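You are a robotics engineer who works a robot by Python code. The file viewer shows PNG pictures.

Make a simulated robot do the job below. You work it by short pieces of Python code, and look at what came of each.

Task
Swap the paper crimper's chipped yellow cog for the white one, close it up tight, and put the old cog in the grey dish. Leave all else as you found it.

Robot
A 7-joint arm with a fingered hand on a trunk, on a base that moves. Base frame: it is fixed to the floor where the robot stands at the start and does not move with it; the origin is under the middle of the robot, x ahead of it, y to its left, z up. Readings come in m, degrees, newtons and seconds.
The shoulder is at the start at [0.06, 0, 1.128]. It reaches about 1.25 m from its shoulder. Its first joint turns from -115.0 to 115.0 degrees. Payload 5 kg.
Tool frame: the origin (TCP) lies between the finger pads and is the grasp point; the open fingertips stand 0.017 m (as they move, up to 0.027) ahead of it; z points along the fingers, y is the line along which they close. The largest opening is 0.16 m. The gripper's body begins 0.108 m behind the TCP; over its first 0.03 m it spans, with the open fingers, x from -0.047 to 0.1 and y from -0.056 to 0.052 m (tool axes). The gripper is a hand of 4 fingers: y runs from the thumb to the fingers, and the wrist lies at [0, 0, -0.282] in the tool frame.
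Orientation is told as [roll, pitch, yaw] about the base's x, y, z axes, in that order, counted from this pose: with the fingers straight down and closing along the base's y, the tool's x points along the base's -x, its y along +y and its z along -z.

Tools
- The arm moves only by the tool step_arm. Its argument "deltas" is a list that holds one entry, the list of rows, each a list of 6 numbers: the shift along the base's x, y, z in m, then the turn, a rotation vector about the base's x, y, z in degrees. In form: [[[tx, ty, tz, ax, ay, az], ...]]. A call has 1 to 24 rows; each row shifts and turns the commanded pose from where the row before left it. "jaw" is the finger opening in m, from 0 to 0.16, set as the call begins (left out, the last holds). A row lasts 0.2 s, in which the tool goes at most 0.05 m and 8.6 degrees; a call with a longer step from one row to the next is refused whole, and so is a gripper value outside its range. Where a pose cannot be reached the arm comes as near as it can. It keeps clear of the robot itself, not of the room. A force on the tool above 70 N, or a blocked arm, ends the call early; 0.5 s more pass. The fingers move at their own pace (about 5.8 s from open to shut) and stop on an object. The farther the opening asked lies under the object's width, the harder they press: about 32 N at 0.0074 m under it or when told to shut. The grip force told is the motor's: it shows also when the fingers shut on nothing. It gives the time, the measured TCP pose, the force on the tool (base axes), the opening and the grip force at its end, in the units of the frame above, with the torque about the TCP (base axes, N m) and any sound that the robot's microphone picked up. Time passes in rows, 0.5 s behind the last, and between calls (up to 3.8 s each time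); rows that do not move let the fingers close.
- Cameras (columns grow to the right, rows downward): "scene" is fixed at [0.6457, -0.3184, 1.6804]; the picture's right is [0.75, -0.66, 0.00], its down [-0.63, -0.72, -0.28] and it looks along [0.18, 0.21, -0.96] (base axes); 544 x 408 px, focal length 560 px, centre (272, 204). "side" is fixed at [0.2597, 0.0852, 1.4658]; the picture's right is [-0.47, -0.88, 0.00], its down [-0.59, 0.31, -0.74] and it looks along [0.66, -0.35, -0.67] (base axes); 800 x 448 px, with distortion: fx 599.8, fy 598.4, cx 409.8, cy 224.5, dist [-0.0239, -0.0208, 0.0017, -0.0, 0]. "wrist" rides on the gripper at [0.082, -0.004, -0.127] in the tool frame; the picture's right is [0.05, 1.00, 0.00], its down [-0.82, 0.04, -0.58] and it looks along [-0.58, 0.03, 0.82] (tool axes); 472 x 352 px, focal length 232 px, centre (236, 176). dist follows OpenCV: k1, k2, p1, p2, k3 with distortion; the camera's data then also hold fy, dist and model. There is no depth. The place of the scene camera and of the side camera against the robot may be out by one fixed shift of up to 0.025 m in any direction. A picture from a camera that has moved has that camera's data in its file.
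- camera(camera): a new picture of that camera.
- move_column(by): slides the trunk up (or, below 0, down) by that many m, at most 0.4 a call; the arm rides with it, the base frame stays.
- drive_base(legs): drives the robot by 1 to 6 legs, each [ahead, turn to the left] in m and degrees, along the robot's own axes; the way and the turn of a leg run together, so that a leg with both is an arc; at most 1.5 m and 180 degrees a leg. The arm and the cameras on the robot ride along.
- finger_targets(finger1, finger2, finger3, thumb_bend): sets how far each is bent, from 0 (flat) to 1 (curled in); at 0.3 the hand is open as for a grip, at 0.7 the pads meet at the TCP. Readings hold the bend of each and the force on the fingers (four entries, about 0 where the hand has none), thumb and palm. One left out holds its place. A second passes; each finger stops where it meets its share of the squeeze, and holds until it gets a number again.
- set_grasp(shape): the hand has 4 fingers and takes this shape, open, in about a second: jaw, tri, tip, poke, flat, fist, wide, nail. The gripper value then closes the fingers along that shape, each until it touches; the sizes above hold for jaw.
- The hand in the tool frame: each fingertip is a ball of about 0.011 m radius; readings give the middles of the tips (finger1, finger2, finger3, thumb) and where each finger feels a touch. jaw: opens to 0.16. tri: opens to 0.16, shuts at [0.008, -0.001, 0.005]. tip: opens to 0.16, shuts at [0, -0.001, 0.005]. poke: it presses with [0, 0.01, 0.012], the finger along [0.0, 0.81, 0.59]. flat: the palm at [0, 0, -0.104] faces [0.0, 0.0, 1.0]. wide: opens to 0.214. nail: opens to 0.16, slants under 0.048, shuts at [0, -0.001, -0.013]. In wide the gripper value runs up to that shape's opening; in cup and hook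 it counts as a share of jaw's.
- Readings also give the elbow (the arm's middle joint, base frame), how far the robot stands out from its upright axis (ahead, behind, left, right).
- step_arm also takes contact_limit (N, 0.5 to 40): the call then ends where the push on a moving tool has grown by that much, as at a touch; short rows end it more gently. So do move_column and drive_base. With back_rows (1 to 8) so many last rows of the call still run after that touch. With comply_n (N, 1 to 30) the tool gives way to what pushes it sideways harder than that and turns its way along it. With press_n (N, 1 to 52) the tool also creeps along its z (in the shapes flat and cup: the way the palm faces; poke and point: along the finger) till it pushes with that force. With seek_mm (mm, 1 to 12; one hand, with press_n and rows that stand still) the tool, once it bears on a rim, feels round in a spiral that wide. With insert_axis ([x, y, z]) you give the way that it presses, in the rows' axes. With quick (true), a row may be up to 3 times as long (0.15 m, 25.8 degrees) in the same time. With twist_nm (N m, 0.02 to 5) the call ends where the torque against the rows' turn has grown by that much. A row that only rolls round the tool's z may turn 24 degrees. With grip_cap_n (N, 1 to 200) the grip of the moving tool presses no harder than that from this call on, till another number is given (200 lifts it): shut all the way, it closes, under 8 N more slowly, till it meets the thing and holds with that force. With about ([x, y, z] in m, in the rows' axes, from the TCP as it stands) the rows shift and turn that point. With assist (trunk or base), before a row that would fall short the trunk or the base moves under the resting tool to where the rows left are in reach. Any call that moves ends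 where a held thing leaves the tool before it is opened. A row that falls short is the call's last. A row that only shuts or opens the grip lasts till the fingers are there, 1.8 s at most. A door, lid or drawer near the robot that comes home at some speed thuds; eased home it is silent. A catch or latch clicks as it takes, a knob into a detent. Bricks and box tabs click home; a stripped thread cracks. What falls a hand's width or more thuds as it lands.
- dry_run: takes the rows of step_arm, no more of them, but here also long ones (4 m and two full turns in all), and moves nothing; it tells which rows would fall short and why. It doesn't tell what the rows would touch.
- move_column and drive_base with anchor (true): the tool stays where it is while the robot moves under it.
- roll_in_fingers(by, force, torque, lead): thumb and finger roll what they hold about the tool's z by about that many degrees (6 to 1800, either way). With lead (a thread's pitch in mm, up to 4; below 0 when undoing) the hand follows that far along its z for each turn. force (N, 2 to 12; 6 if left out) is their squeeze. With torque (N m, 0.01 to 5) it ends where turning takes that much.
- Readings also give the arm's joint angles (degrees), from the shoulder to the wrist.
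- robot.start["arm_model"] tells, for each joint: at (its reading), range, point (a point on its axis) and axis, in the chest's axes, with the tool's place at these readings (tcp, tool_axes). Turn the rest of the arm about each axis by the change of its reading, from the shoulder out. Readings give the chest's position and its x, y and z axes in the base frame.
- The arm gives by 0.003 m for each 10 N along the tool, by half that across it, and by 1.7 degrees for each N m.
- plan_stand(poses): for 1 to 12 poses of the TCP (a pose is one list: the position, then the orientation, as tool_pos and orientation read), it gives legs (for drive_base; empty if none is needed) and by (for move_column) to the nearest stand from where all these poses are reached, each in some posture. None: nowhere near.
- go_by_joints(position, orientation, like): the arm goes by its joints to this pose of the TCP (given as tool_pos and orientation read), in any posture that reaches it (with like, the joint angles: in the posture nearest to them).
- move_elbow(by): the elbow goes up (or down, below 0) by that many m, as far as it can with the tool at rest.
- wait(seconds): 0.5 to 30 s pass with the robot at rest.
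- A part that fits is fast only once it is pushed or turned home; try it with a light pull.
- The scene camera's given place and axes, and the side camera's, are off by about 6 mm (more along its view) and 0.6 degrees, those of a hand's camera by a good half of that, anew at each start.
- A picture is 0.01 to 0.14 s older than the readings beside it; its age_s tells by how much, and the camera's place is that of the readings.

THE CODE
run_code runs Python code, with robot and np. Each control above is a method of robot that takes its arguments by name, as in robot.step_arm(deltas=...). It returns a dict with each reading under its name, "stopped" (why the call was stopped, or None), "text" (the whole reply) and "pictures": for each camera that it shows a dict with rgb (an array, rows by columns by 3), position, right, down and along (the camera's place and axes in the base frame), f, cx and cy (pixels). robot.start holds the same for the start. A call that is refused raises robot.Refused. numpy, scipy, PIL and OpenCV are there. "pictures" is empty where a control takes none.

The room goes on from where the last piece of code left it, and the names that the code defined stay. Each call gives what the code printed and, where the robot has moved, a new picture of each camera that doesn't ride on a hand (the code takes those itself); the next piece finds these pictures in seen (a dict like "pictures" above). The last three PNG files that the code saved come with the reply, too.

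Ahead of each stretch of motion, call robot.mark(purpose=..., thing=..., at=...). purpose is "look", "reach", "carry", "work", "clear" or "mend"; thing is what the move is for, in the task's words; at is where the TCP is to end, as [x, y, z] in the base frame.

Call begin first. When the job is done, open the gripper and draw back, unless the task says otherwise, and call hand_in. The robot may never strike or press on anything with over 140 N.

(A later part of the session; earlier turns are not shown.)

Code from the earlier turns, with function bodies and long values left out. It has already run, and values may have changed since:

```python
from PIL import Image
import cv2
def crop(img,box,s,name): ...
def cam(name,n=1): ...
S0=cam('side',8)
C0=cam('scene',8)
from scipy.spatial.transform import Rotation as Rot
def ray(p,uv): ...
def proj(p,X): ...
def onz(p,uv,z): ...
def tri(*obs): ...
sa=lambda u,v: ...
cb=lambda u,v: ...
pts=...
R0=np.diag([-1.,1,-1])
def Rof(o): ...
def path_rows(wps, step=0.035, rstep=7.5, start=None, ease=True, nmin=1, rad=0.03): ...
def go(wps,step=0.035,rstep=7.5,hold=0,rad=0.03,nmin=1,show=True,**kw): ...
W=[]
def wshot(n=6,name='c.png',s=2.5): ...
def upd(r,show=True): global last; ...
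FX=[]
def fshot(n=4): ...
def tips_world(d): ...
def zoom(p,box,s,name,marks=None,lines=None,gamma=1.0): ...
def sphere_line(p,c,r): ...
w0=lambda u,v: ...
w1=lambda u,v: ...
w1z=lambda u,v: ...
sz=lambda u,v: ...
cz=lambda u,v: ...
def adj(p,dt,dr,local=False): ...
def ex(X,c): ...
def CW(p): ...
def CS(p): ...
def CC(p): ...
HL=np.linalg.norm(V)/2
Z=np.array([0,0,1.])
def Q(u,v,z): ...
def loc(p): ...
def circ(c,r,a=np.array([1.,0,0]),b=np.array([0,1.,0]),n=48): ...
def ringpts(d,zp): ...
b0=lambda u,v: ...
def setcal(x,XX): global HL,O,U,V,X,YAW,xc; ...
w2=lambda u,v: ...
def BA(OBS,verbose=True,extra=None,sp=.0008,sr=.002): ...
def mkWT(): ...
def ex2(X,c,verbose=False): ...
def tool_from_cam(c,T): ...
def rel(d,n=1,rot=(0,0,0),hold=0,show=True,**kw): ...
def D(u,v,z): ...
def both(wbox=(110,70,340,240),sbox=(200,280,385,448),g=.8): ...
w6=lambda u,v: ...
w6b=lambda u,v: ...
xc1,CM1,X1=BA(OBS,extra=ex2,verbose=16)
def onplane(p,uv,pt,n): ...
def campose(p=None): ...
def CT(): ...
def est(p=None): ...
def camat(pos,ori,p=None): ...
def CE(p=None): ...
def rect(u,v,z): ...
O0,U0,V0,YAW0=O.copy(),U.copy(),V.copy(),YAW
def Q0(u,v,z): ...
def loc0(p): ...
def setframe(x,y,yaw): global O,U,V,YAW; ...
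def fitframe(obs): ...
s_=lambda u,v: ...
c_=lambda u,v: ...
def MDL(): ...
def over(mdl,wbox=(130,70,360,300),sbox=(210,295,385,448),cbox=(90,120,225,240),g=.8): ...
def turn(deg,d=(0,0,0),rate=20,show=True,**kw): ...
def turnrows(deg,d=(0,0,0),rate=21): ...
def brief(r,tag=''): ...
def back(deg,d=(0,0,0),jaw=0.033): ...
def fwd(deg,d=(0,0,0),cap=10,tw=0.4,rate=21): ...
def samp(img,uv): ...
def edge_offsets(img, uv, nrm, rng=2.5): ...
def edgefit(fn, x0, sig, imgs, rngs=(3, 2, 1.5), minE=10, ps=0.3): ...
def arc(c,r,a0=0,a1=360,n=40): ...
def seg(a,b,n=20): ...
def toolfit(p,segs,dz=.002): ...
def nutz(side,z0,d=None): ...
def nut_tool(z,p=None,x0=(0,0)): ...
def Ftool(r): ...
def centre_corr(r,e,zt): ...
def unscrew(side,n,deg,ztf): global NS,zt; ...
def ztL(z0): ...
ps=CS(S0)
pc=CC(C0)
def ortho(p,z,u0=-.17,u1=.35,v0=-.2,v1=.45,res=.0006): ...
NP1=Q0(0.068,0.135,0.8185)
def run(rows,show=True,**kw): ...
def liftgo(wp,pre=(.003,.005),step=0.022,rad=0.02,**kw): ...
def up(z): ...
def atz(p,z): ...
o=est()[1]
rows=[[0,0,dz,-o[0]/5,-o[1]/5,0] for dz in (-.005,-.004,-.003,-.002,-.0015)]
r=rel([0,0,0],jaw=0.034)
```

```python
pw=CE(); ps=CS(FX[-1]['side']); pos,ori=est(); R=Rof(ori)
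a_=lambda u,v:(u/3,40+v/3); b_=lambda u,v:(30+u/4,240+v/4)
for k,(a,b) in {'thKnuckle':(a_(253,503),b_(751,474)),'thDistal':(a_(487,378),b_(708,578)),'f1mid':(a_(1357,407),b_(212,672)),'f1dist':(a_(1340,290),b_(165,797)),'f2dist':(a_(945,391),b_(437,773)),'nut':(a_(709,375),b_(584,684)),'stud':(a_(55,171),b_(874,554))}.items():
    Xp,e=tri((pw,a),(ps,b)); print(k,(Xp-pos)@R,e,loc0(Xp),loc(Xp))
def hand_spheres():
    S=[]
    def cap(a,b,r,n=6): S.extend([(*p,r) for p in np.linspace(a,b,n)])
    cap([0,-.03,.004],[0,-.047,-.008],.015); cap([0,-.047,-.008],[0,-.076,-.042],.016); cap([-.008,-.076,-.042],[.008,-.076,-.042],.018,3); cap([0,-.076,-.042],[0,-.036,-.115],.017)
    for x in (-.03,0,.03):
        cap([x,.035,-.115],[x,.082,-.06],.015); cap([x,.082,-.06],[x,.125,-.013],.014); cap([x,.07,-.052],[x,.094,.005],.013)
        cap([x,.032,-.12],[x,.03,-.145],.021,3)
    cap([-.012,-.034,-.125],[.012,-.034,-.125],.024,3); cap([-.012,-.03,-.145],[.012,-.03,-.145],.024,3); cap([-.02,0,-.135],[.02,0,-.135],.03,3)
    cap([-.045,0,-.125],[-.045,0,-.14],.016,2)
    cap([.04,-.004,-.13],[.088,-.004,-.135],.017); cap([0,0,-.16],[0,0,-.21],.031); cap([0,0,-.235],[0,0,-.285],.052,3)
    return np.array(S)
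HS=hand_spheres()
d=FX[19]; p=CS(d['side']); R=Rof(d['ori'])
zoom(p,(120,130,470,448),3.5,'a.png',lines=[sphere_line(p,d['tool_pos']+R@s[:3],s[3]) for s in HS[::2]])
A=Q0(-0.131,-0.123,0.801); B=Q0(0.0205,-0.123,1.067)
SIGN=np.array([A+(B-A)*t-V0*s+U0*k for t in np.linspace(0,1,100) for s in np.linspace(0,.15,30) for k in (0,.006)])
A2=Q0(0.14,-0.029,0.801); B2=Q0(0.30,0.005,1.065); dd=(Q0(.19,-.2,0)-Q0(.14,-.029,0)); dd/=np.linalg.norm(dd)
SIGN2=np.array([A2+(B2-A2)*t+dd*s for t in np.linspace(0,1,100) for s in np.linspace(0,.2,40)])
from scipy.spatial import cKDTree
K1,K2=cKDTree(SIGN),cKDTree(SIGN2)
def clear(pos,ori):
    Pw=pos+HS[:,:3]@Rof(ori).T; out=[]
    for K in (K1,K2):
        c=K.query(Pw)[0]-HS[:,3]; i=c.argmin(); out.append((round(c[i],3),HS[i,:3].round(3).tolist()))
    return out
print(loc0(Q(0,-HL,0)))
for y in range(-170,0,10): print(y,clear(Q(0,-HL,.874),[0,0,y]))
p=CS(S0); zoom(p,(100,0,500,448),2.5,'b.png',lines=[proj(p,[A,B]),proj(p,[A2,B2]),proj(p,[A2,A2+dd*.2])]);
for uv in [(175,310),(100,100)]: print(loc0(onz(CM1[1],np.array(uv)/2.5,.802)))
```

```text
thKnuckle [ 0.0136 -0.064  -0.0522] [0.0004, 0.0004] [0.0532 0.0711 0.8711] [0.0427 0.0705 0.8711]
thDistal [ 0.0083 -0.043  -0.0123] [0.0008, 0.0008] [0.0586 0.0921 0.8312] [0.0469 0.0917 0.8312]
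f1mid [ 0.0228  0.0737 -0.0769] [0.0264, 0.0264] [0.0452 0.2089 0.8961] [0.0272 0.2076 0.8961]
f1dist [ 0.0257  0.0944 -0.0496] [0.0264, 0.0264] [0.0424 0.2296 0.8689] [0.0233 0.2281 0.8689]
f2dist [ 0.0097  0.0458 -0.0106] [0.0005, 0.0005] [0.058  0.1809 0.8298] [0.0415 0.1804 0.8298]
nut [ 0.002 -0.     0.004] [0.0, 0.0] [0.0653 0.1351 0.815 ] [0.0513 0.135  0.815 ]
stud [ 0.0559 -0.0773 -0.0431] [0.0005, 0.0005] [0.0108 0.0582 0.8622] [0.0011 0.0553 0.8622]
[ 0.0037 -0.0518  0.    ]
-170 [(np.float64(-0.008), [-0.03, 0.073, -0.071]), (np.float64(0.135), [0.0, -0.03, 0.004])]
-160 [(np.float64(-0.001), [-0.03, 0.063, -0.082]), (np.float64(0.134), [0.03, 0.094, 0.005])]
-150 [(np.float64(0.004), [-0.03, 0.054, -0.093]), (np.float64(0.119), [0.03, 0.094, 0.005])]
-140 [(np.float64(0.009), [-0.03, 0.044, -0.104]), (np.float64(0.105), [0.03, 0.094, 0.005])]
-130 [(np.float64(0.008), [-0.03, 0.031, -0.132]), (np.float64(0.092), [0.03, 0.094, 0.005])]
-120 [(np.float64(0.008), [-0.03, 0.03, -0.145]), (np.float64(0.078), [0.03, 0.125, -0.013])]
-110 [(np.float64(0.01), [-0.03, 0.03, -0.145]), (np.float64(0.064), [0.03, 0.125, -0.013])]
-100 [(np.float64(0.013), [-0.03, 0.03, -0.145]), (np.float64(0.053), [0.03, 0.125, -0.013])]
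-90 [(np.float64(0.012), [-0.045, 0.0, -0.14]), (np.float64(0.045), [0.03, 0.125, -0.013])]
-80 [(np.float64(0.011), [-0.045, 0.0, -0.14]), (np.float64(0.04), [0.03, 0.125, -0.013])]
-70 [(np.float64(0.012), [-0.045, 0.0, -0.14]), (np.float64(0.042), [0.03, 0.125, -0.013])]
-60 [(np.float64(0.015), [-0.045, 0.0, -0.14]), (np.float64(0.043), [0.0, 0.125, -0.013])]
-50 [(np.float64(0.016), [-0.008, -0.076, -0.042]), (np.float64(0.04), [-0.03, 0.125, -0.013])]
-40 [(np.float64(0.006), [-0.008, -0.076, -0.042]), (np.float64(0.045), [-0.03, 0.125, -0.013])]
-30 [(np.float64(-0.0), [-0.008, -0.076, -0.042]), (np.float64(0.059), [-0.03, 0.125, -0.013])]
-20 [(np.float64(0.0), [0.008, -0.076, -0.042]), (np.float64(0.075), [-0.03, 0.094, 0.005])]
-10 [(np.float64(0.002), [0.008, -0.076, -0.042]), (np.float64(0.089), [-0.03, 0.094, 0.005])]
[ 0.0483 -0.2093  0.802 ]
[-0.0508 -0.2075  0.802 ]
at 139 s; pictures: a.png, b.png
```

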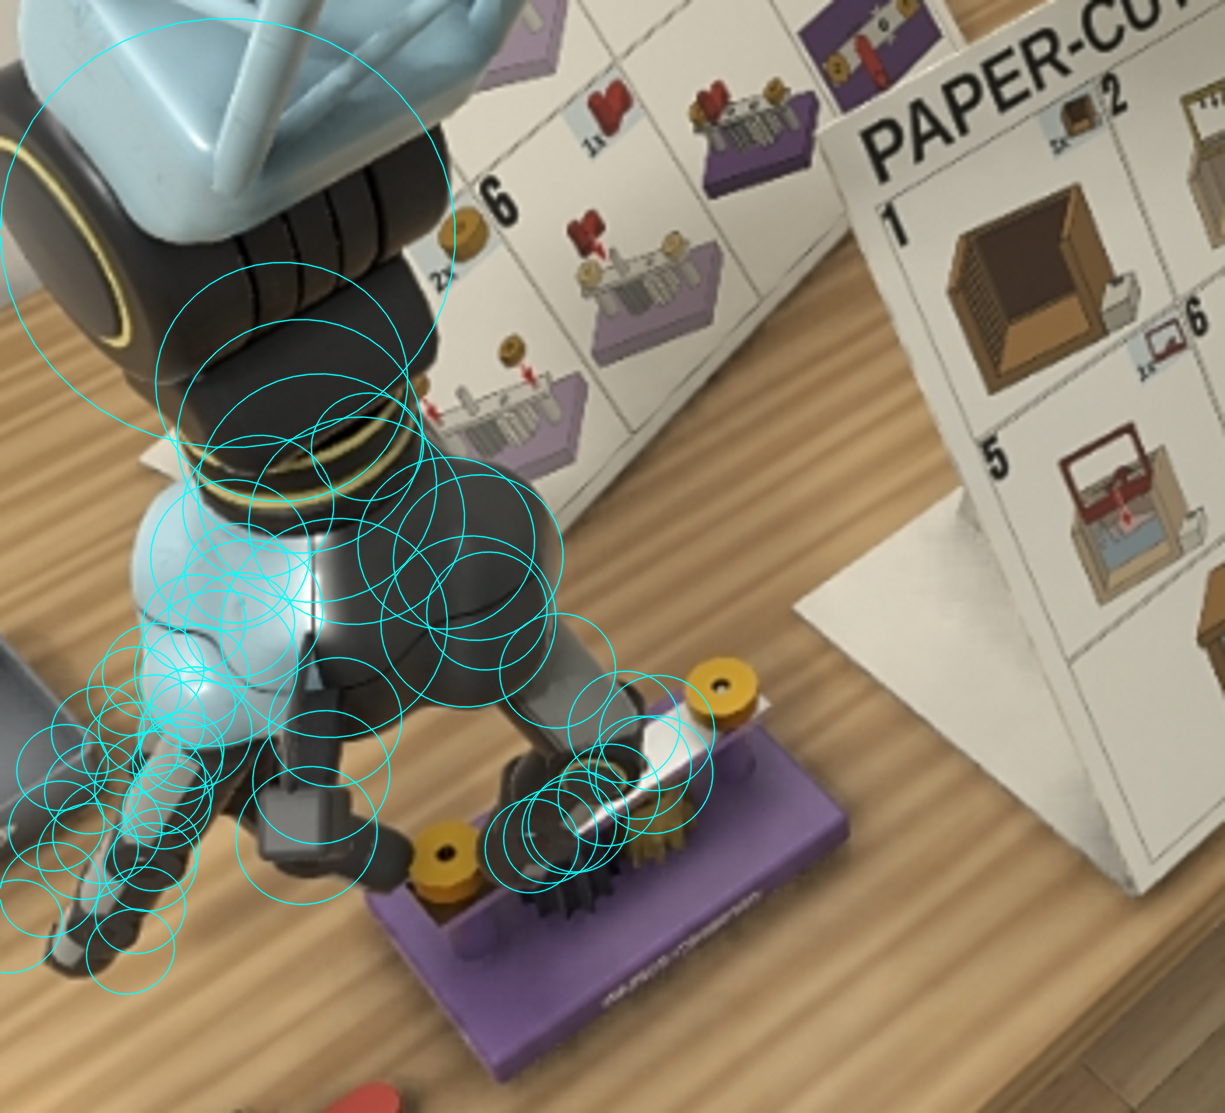

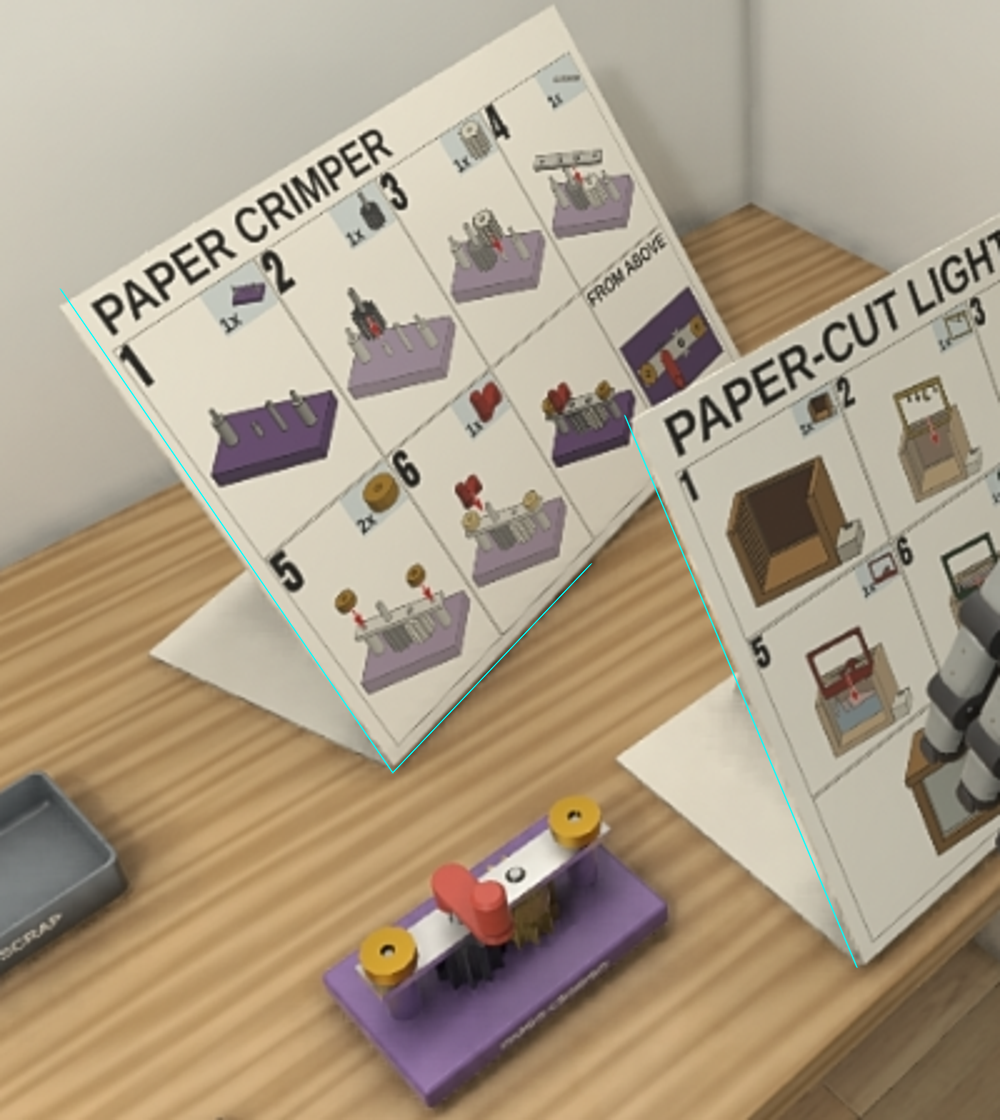

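```python
def hand_spheres():
    S=[]
    def cap(a,b,r,n=6): S.extend([(*p,r) for p in np.linspace(a,b,n)])
    cap([0,-.03,.004],[0,-.044,-.012],.015); cap([0,-.044,-.012],[0,-.065,-.052],.015); cap([-.006,-.065,-.052],[.006,-.065,-.052],.018,3); cap([0,-.065,-.052],[0,-.036,-.115],.016)
    for x in (-.03,0,.03):
        cap([x,.035,-.115],[x,.082,-.06],.015); cap([x,.082,-.06],[x,.125,-.013],.014); cap([x,.07,-.052],[x,.094,.005],.013)
        cap([x,.032,-.12],[x,.03,-.145],.021,3)
    cap([-.012,-.034,-.125],[.012,-.034,-.125],.024,3); cap([-.012,-.03,-.145],[.012,-.03,-.145],.024,3); cap([-.02,0,-.135],[.02,0,-.135],.03,3)
    cap([-.045,0,-.125],[-.045,0,-.14],.016,2)
    cap([.04,-.004,-.13],[.088,-.004,-.135],.017); cap([0,0,-.16],[0,0,-.21],.031); cap([0,0,-.235],[0,0,-.285],.052,3)
    return np.array(S)
HS=hand_spheres()
for y in range(-60,0,10): print(y,clear(Q(0,-HL,.876),[0,0,y])[0])
def pathclear(rows):
    p,o=est(); R=Rof(o); m=[]
    for q in rows:
        p=p+q[:3]; R=Rot.from_rotvec(q[3:],degrees=True).as_matrix()@R
        c=clear(p,Rot.from_matrix(R@R0).as_euler('xyz',degrees=True)); m.append([c[0][0],c[1][0]])
    return np.min(m,0)
wp=[(up(0.85),[0,0,YAW0]),(atz(Q0(0.05,0.125,0),0.915),[0,0,-25]),(Q(0,0.0,0.915),[0,0,-110]),(Q(0,-HL,0.912),[0,0,-128]),(Q(0,-HL,0.89),[0,0,-128])]
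rows=path_rows(wp,step=0.022,rstep=8.3,rad=0.02,start=est()); print(len(rows),pathclear(rows))
if pathclear(rows).min()>0.006:
    robot.mark(purpose='reach',thing='right nut of the paper crimper',at=Q(0,-HL,0.873).tolist())
    r=run(rows); wshot(name=None); fshot(); print(est(),loc(est()[0])); over(MDL(),sbox=None,cbox=(60,80,260,240))
```

```text
-60 (np.float64(0.015), [-0.045, 0.0, -0.14])
-50 (np.float64(0.02), [-0.045, 0.0, -0.14])
-40 (np.float64(0.013), [-0.006, -0.065, -0.052])
-30 (np.float64(0.007), [-0.006, -0.065, -0.052])
-20 (np.float64(0.006), [0.0, -0.065, -0.052])
-10 (np.float64(0.007), [0.006, -0.065, -0.052])
23 [0.007 0.053]
t 139.8 pos [0.7203, 0.1641, 0.8272] ori [0.1, 0.2, 16.7] F [-0.7, 0.2, 0.1] T [-0.01, -0.02, 0.0] w 0.0331 g 0.1 ff [0.0, 0.0, 0.1, 0.0, 0.0, 0.0] stop stopped in row 2: the held thing left the tool; the commanded pose is now the measured one
    {'stopped in row 2': 'the held thing left the tool; the commanded pose is now the measured one'}
W 26
FX 22
(array([0.7203, 0.1643, 0.8269]), array([ 0.1142,  0.1915, 16.7304])) [0.0549 0.1354 0.8269]
at 140 s; pictures: scene, side, a.png, c.png
```

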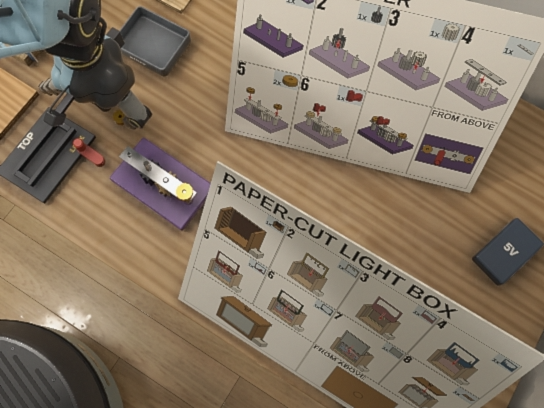

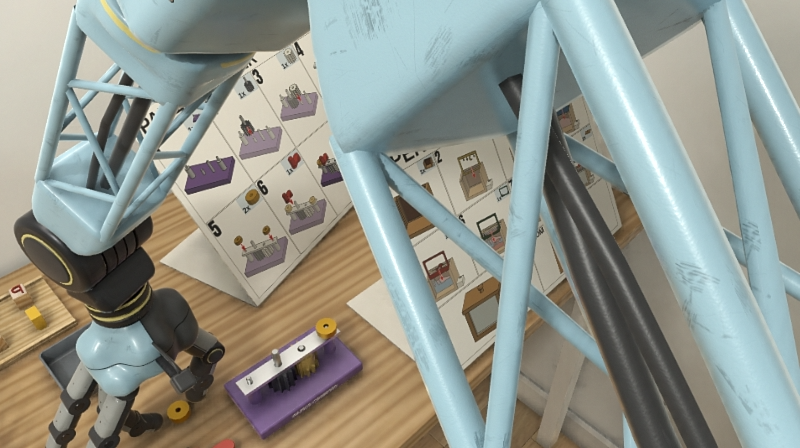

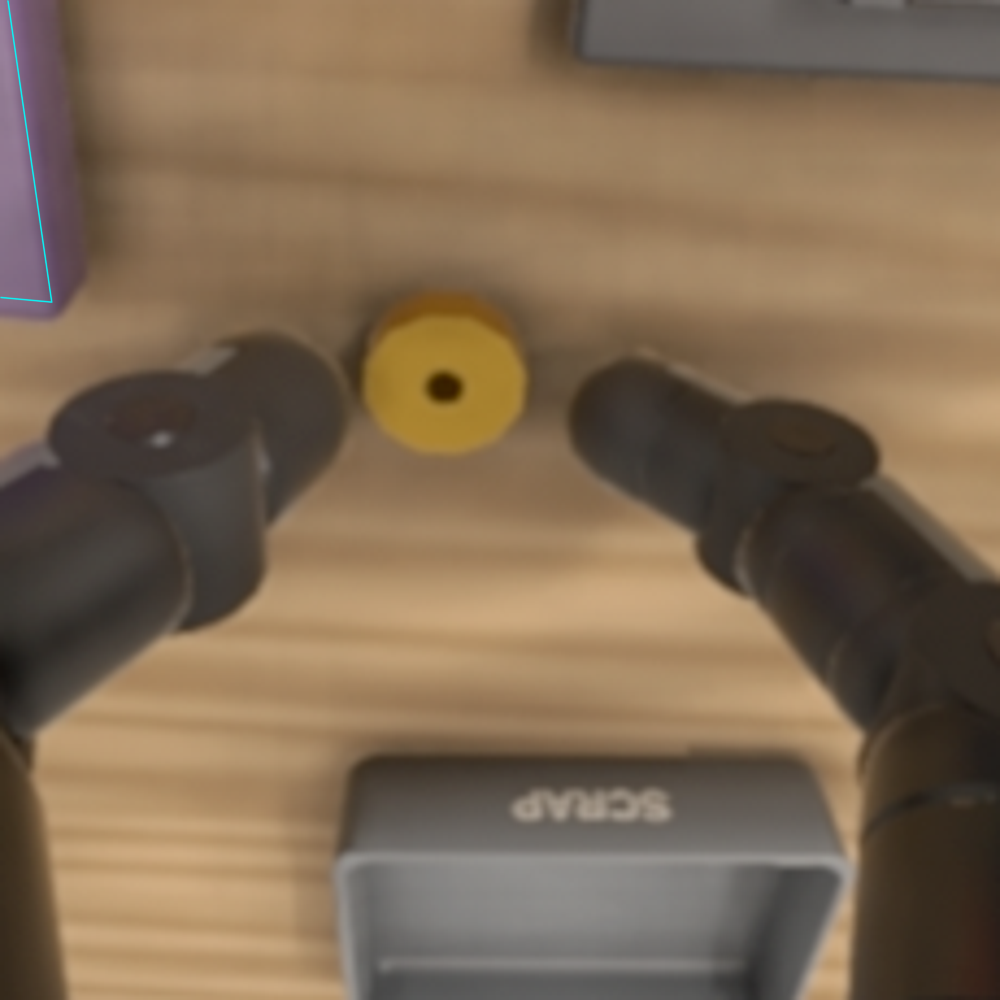

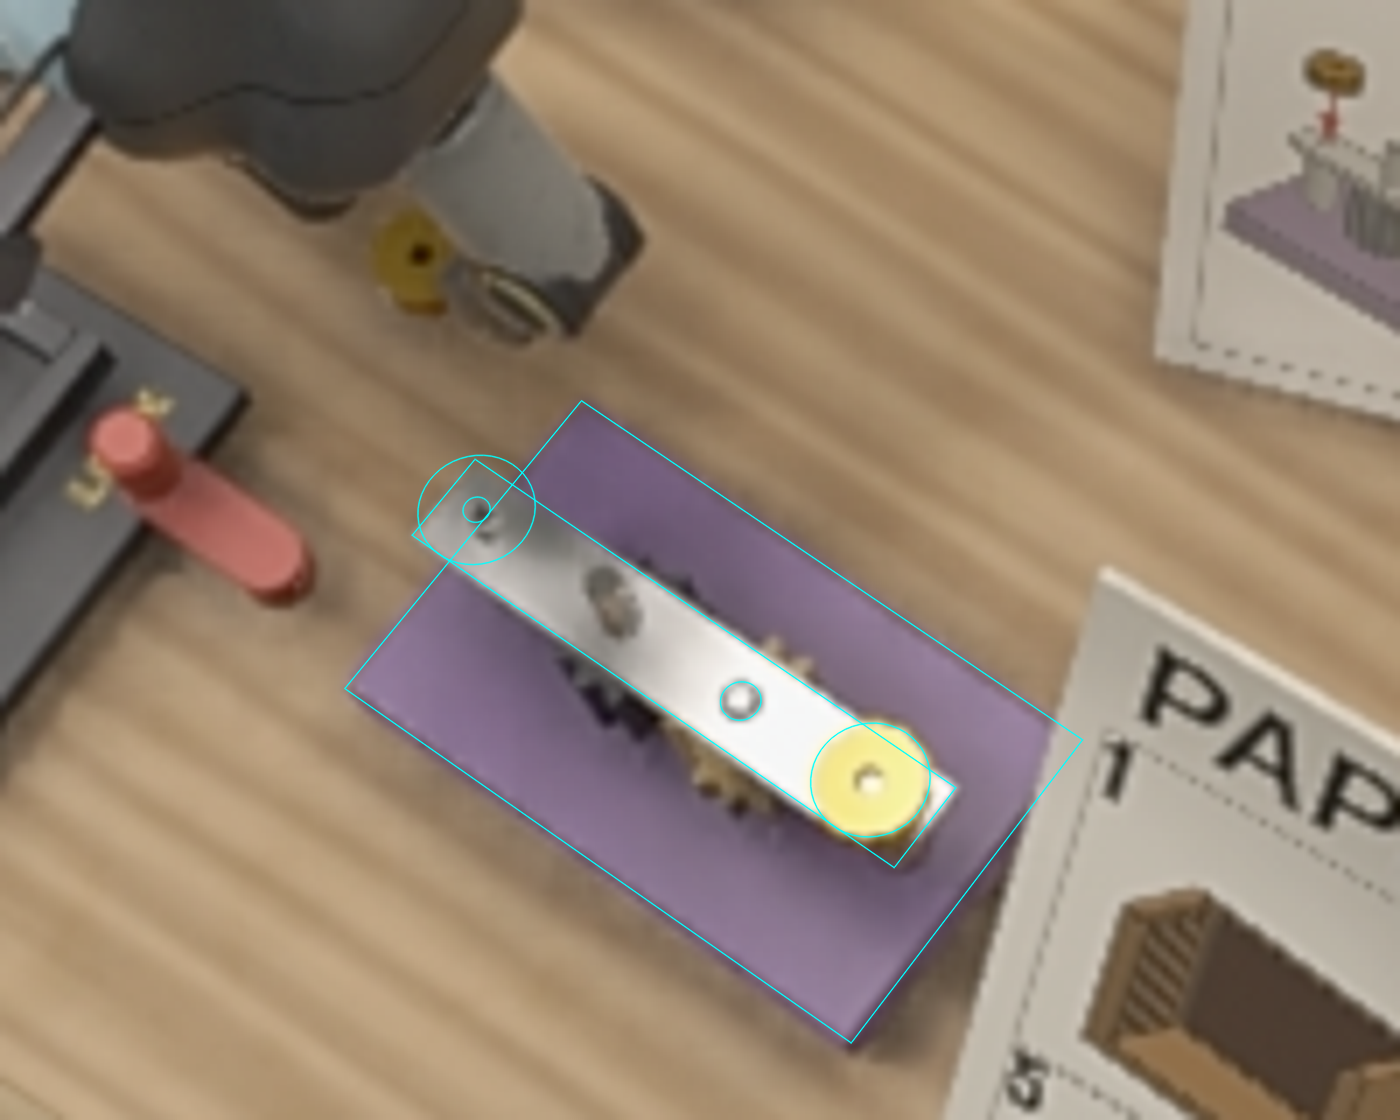

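```python
wp[0]=(up(0.85),[0,0,YAW0])
rows=path_rows(wp,step=0.022,rstep=8.3,rad=0.02,start=est()); print(len(rows),pathclear(rows))
r=run(rows,jaw=0.034); wshot(name=None); fshot(); print(est(),loc(est()[0])); over(MDL(),sbox=None,cbox=(60,80,260,240))
```

```text
22 [0.007 0.052]
t 144.6 pos [0.7152, -0.0341, 0.8893] ori [-0.2, 0.0, -128.3] F [0.4, 0.6, -0.5] T [-0.02, 0.0, -0.02] w 0.0344 g 0.1 ff [0.1, 0.1, 0.0, 0.1, 0.0, 0.0] stop None
W 27
FX 23
(array([ 0.7147, -0.035 ,  0.8893]), array([  -0.184 ,    0.0023, -128.2647])) [ 0.0012 -0.0565  0.8893]
at 145 s; pictures: scene, side, a.png, c.png
```

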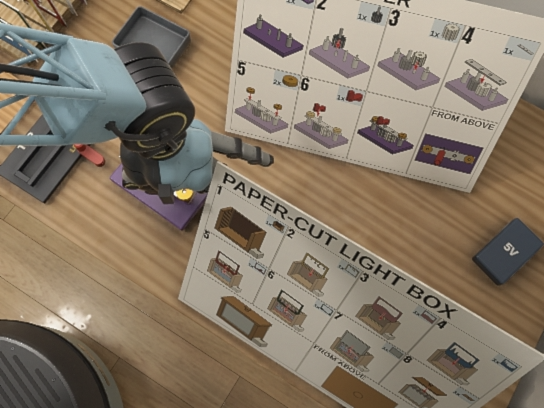

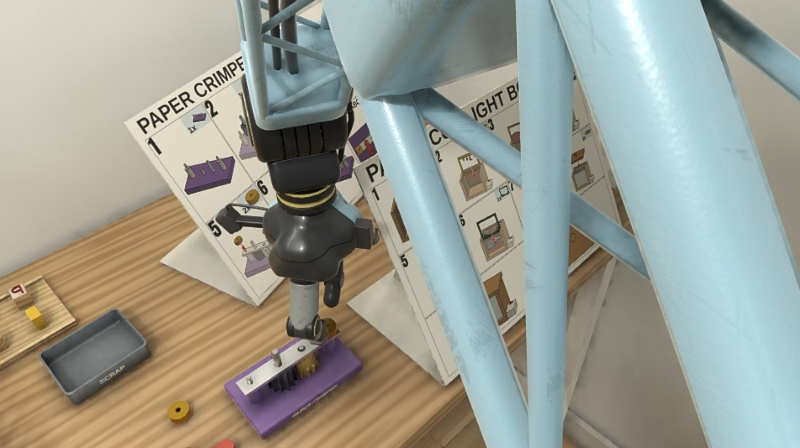

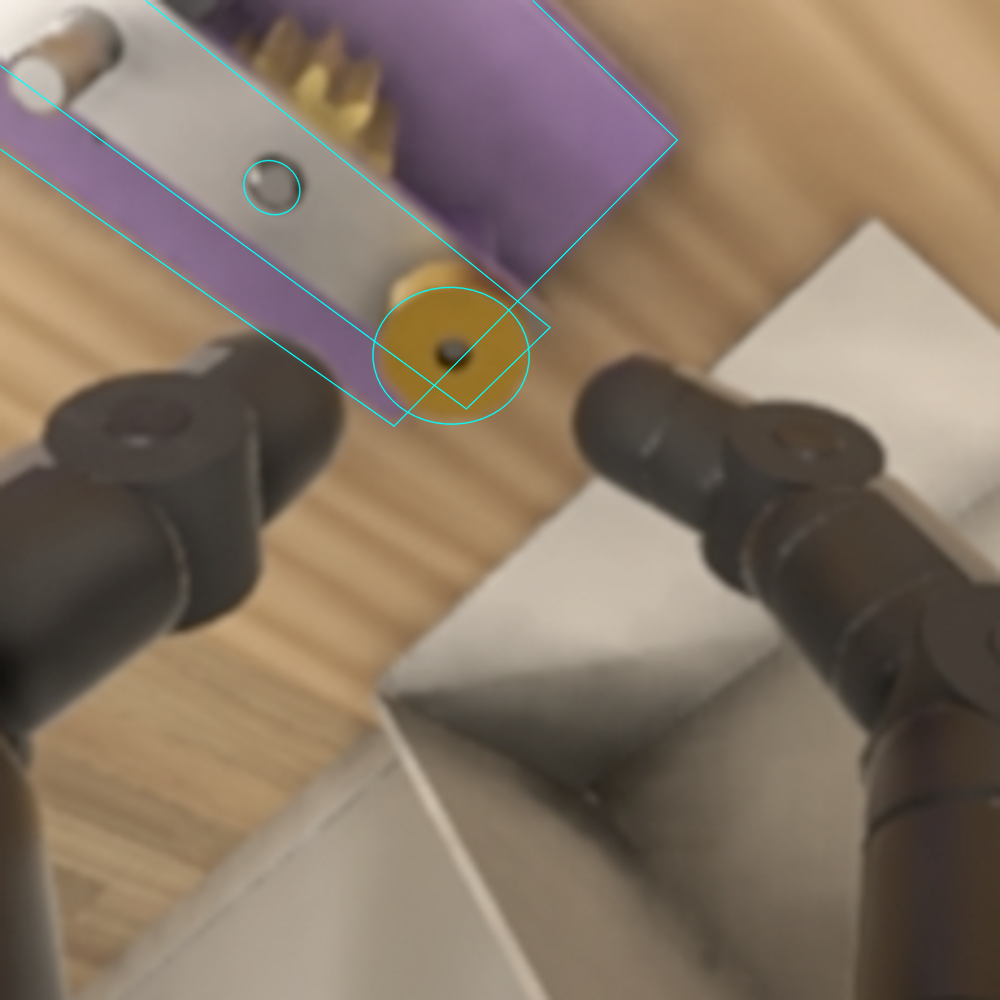

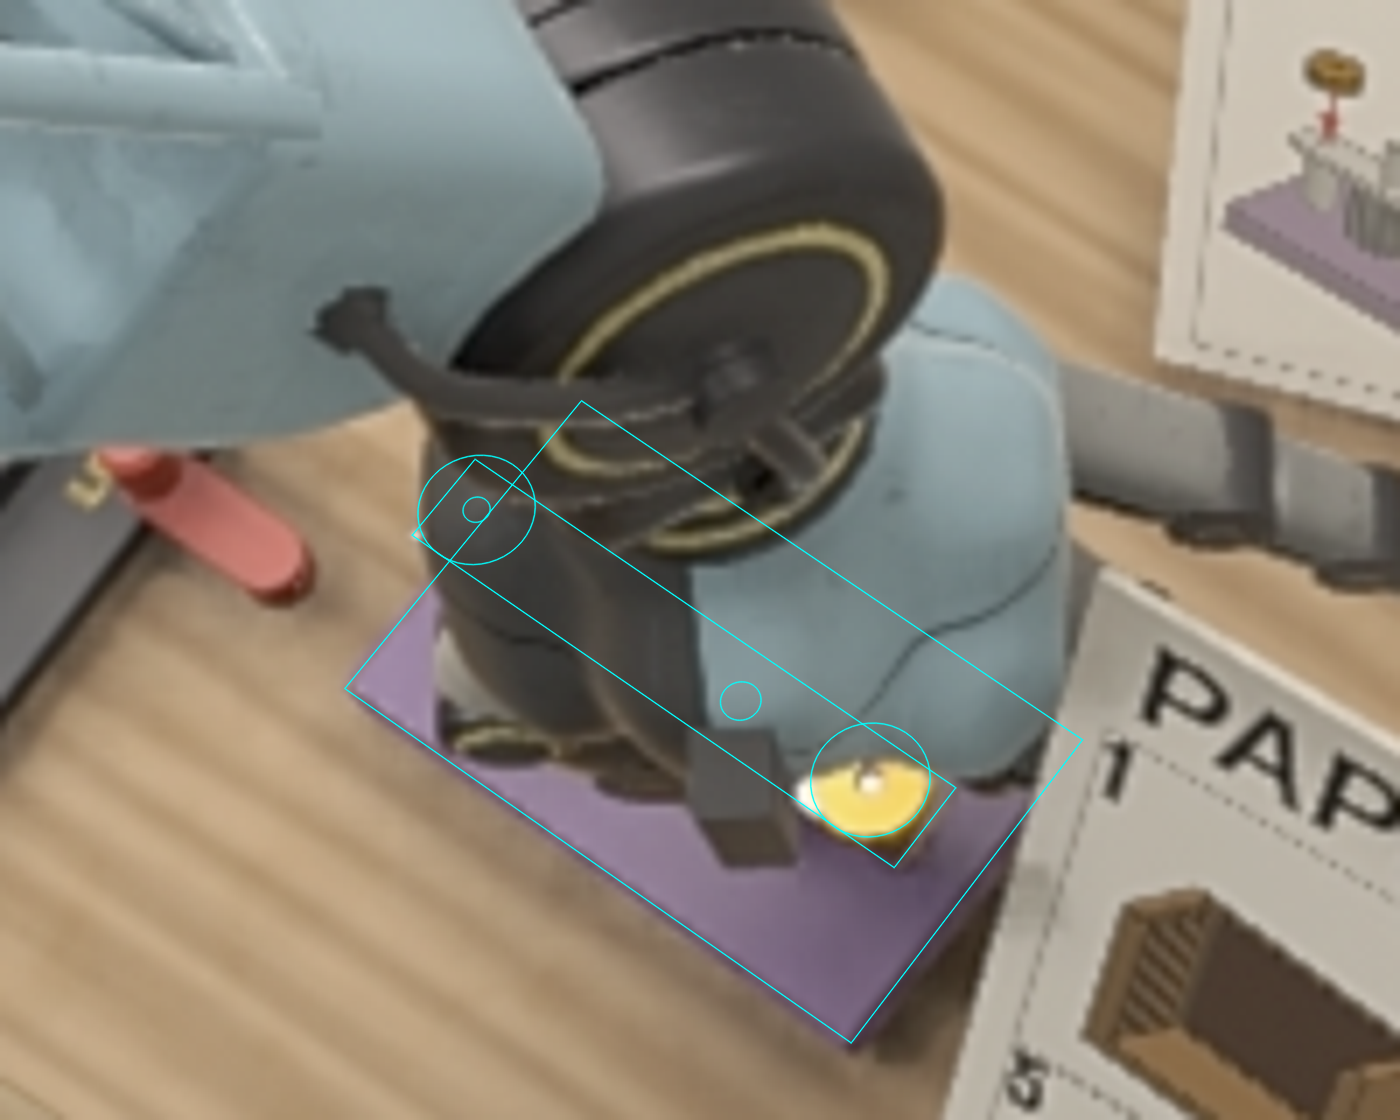

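```python
e=est(); x,q=nut_tool(e[0][2]-.8658,x0=(0,-.002)); print(x,q)
d=Rof(e[1])@np.array([x[0],x[1]+.0005,0]); d[2]=0.873-e[0][2]; print(d)
r=rel(d,n=4,rot=(0.15,0,0),contact_limit=3)
robot.mark(purpose='work',thing='right nut of the paper crimper',at=Q(0,-HL,0.876).tolist())
r=upd(robot.step_arm(deltas=[[[0]*6]+[[0,0,0,0,0,6]]*4],jaw=0.0,grip_cap_n=14,twist_nm=0.5))
wshot(name=None); fshot(); print(est(),loc(est()[0])); over(MDL(),cbox=None)
```

```text
[ 0.0009 -0.0013  0.0124] (27, 0.1)
[-0.      0.0012 -0.0163]
t 145.8 pos [0.7138, -0.0333, 0.8723] ori [-0.2, 0.0, -128.2] F [0.4, -0.6, 0.5] T [0.0, 0.01, 0.01] w 0.0344 g 0.0 ff [0.0, 0.0, 0.0, 0.0, 0.1, 0.0] stop None
t 148.1 pos [0.7139, -0.0336, 0.8725] ori [0.0, 0.0, -103.7] F [2.6, -0.5, 2.2] T [0.01, 0.04, -0.03] w 0.0211 g 13.9 ff [0.1, 13.6, 0.0, 0.1, 11.6, 0.0] stop None
    {'touch': [None, [-0.0003, 0.0118, 0.0067], None, [0.0001, -0.0128, 0.007]]}
W 28
FX 24
(array([ 0.7139, -0.0344,  0.8726]), array([   0.0173,   -0.0471, -103.7444])) [ 0.0005 -0.0558  0.8726]
at 148 s; pictures: scene, side, a.png, b.png
```

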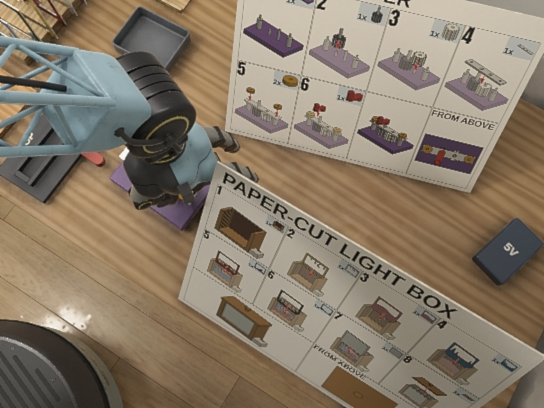

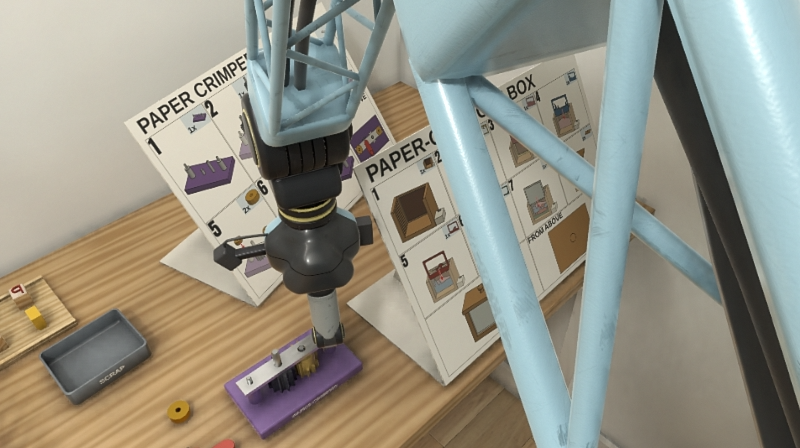

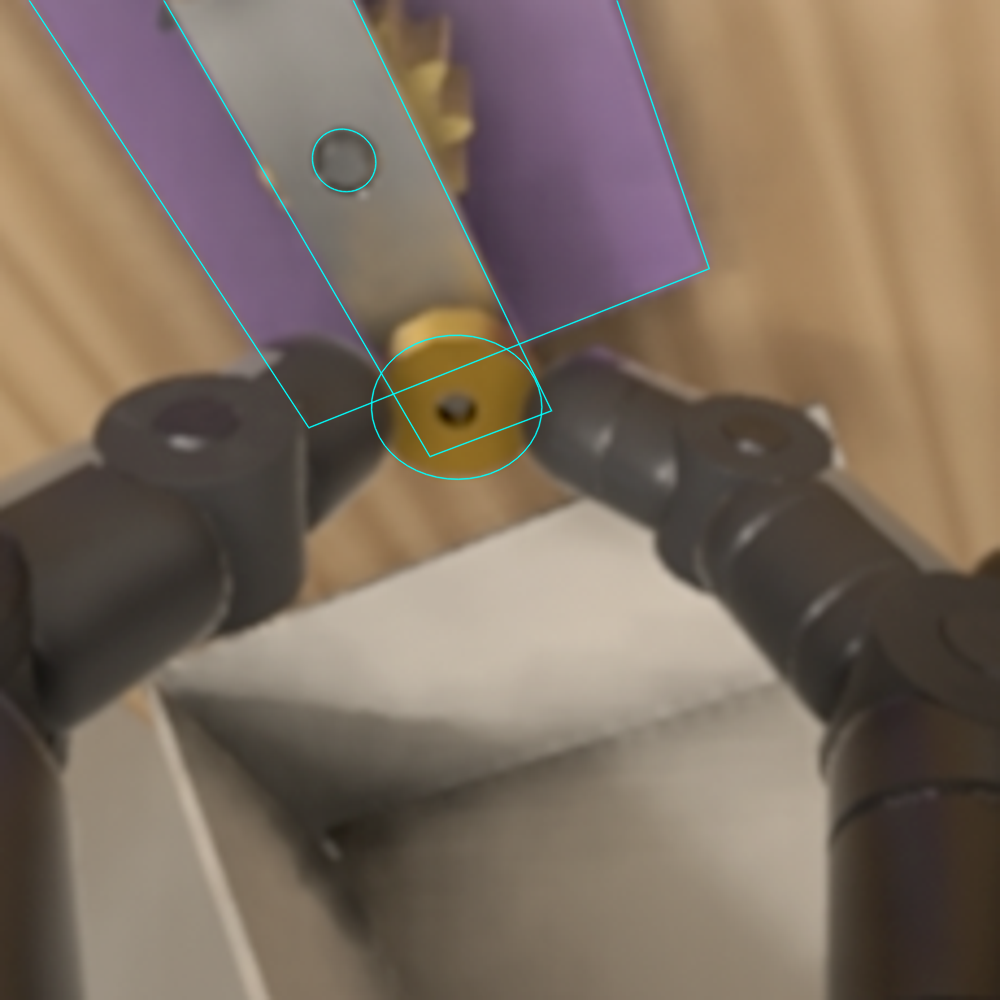

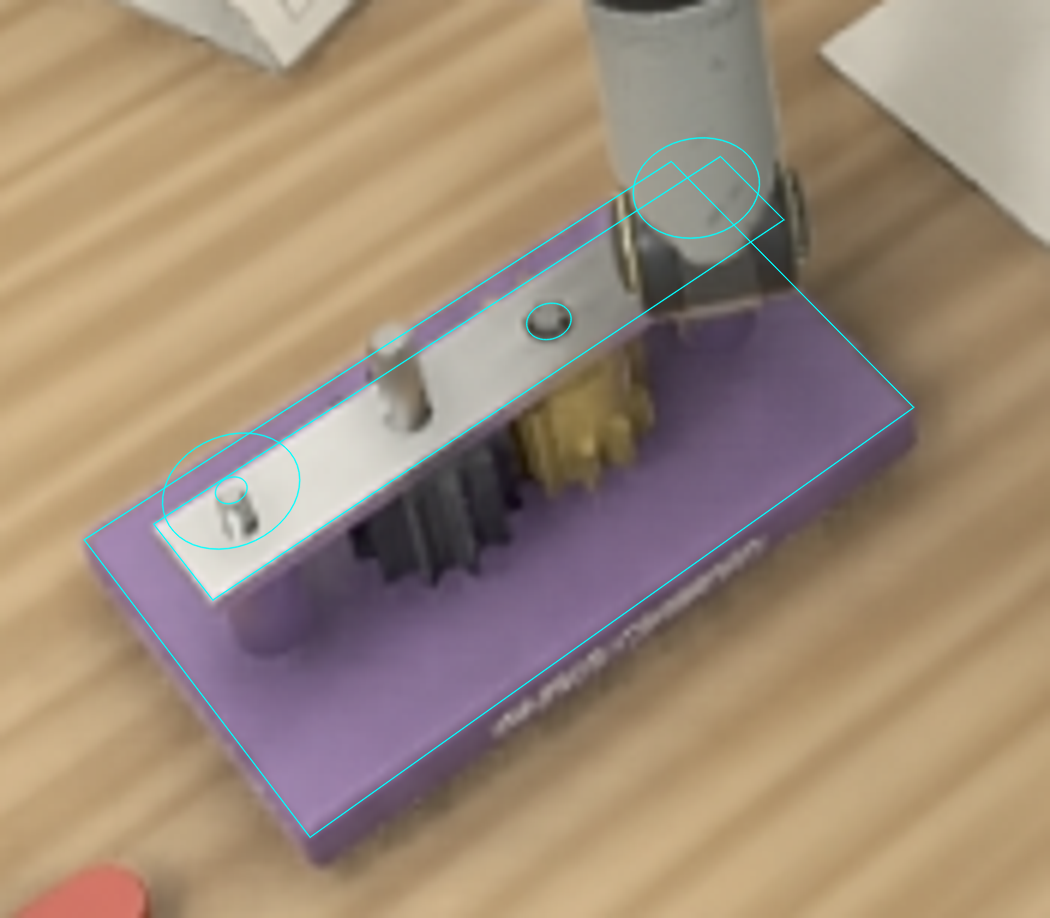

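```python
def nut_phase(z,p=None):
    p=p or W[-1]; T=CT(); x,q=nut_tool(z,p); img=p['rgb'].astype(float)
    th=np.radians(np.r_[np.arange(-45,45,2.),np.arange(135,225,2.)]); e=np.c_[np.cos(th),np.sin(th),0*th]; c=np.array([x[0],x[1],z])
    uv=proj(T,c+x[2]*e); n=proj(T,c+(x[2]+.001)*e)-uv; s=np.linalg.norm(n,axis=1); n/=s[:,None]
    off,st=edge_offsets(img,uv,n,1.6); off/=s; w=np.minimum(st,40)
    h=(np.cos(th)>0)*1.
    A=np.c_[np.cos(12*th),np.sin(12*th),h,1-h,h*np.sin(th),(1-h)*np.sin(th),h*np.sin(th)**2,(1-h)*np.sin(th)**2]
    b=np.linalg.lstsq(A*w[:,None],off*w,rcond=None)[0]
    return round(float(np.degrees(np.arctan2(b[1],b[0]))/12%30),1),round(float(np.hypot(b[0],b[1])),2)
print([nut_phase(.006,W[i]) for i in range(13,24)])
r=upd(robot.step_arm(deltas=[turnrows(66,(0.0003,0,0.0002),17)],twist_nm=0.5))
wshot(name=None); fshot(); print(loc(est()[0]),nut_phase(.0235,W[27]),nut_phase(.007,W[28]),nut_phase(.007))
print(nutz(-1,.866,FX[21]),nutz(-1,.866),nut_tool(.007))
over(MDL(),cbox=None,sbox=(210,150,450,448))
```

```text
[(16.5, 0.09), (18.8, 0.09), (19.5, 0.16), (13.2, 0.12), (27.0, 0.2), (15.9, 0.13), (7.0, 0.13), (24.5, 0.16), (13.5, 0.1), (2.4, 0.18), (18.2, 0.13)]
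t 149.6 pos [0.7141, -0.0318, 0.8758] ori [0.0, 0.2, -37.7] F [1.7, 2.8, 5.8] T [0.03, -0.02, 0.0] w 0.0209 g 5.1 ff [0.0, 8.5, 0.0, 0.0, 5.3, 0.0] stop None
    {'touch': [None, [-0.0001, 0.0124, 0.0096], None, [0.0001, -0.0132, 0.0098]]}
W 29
FX 25
[ 0.0015 -0.0537  0.8765] (7.8, 0.1) (11.6, 0.13) (15.8, 0.12)
(array([0.8662, 0.    , 0.0128]), (80, 0.08)) (array([0.8664, 0.    , 0.0127]), (71, 0.09)) (array([ 0.0019, -0.001 ,  0.0125]), (25, 0.13))
at 150 s; pictures: scene, side, a.png, b.png
```

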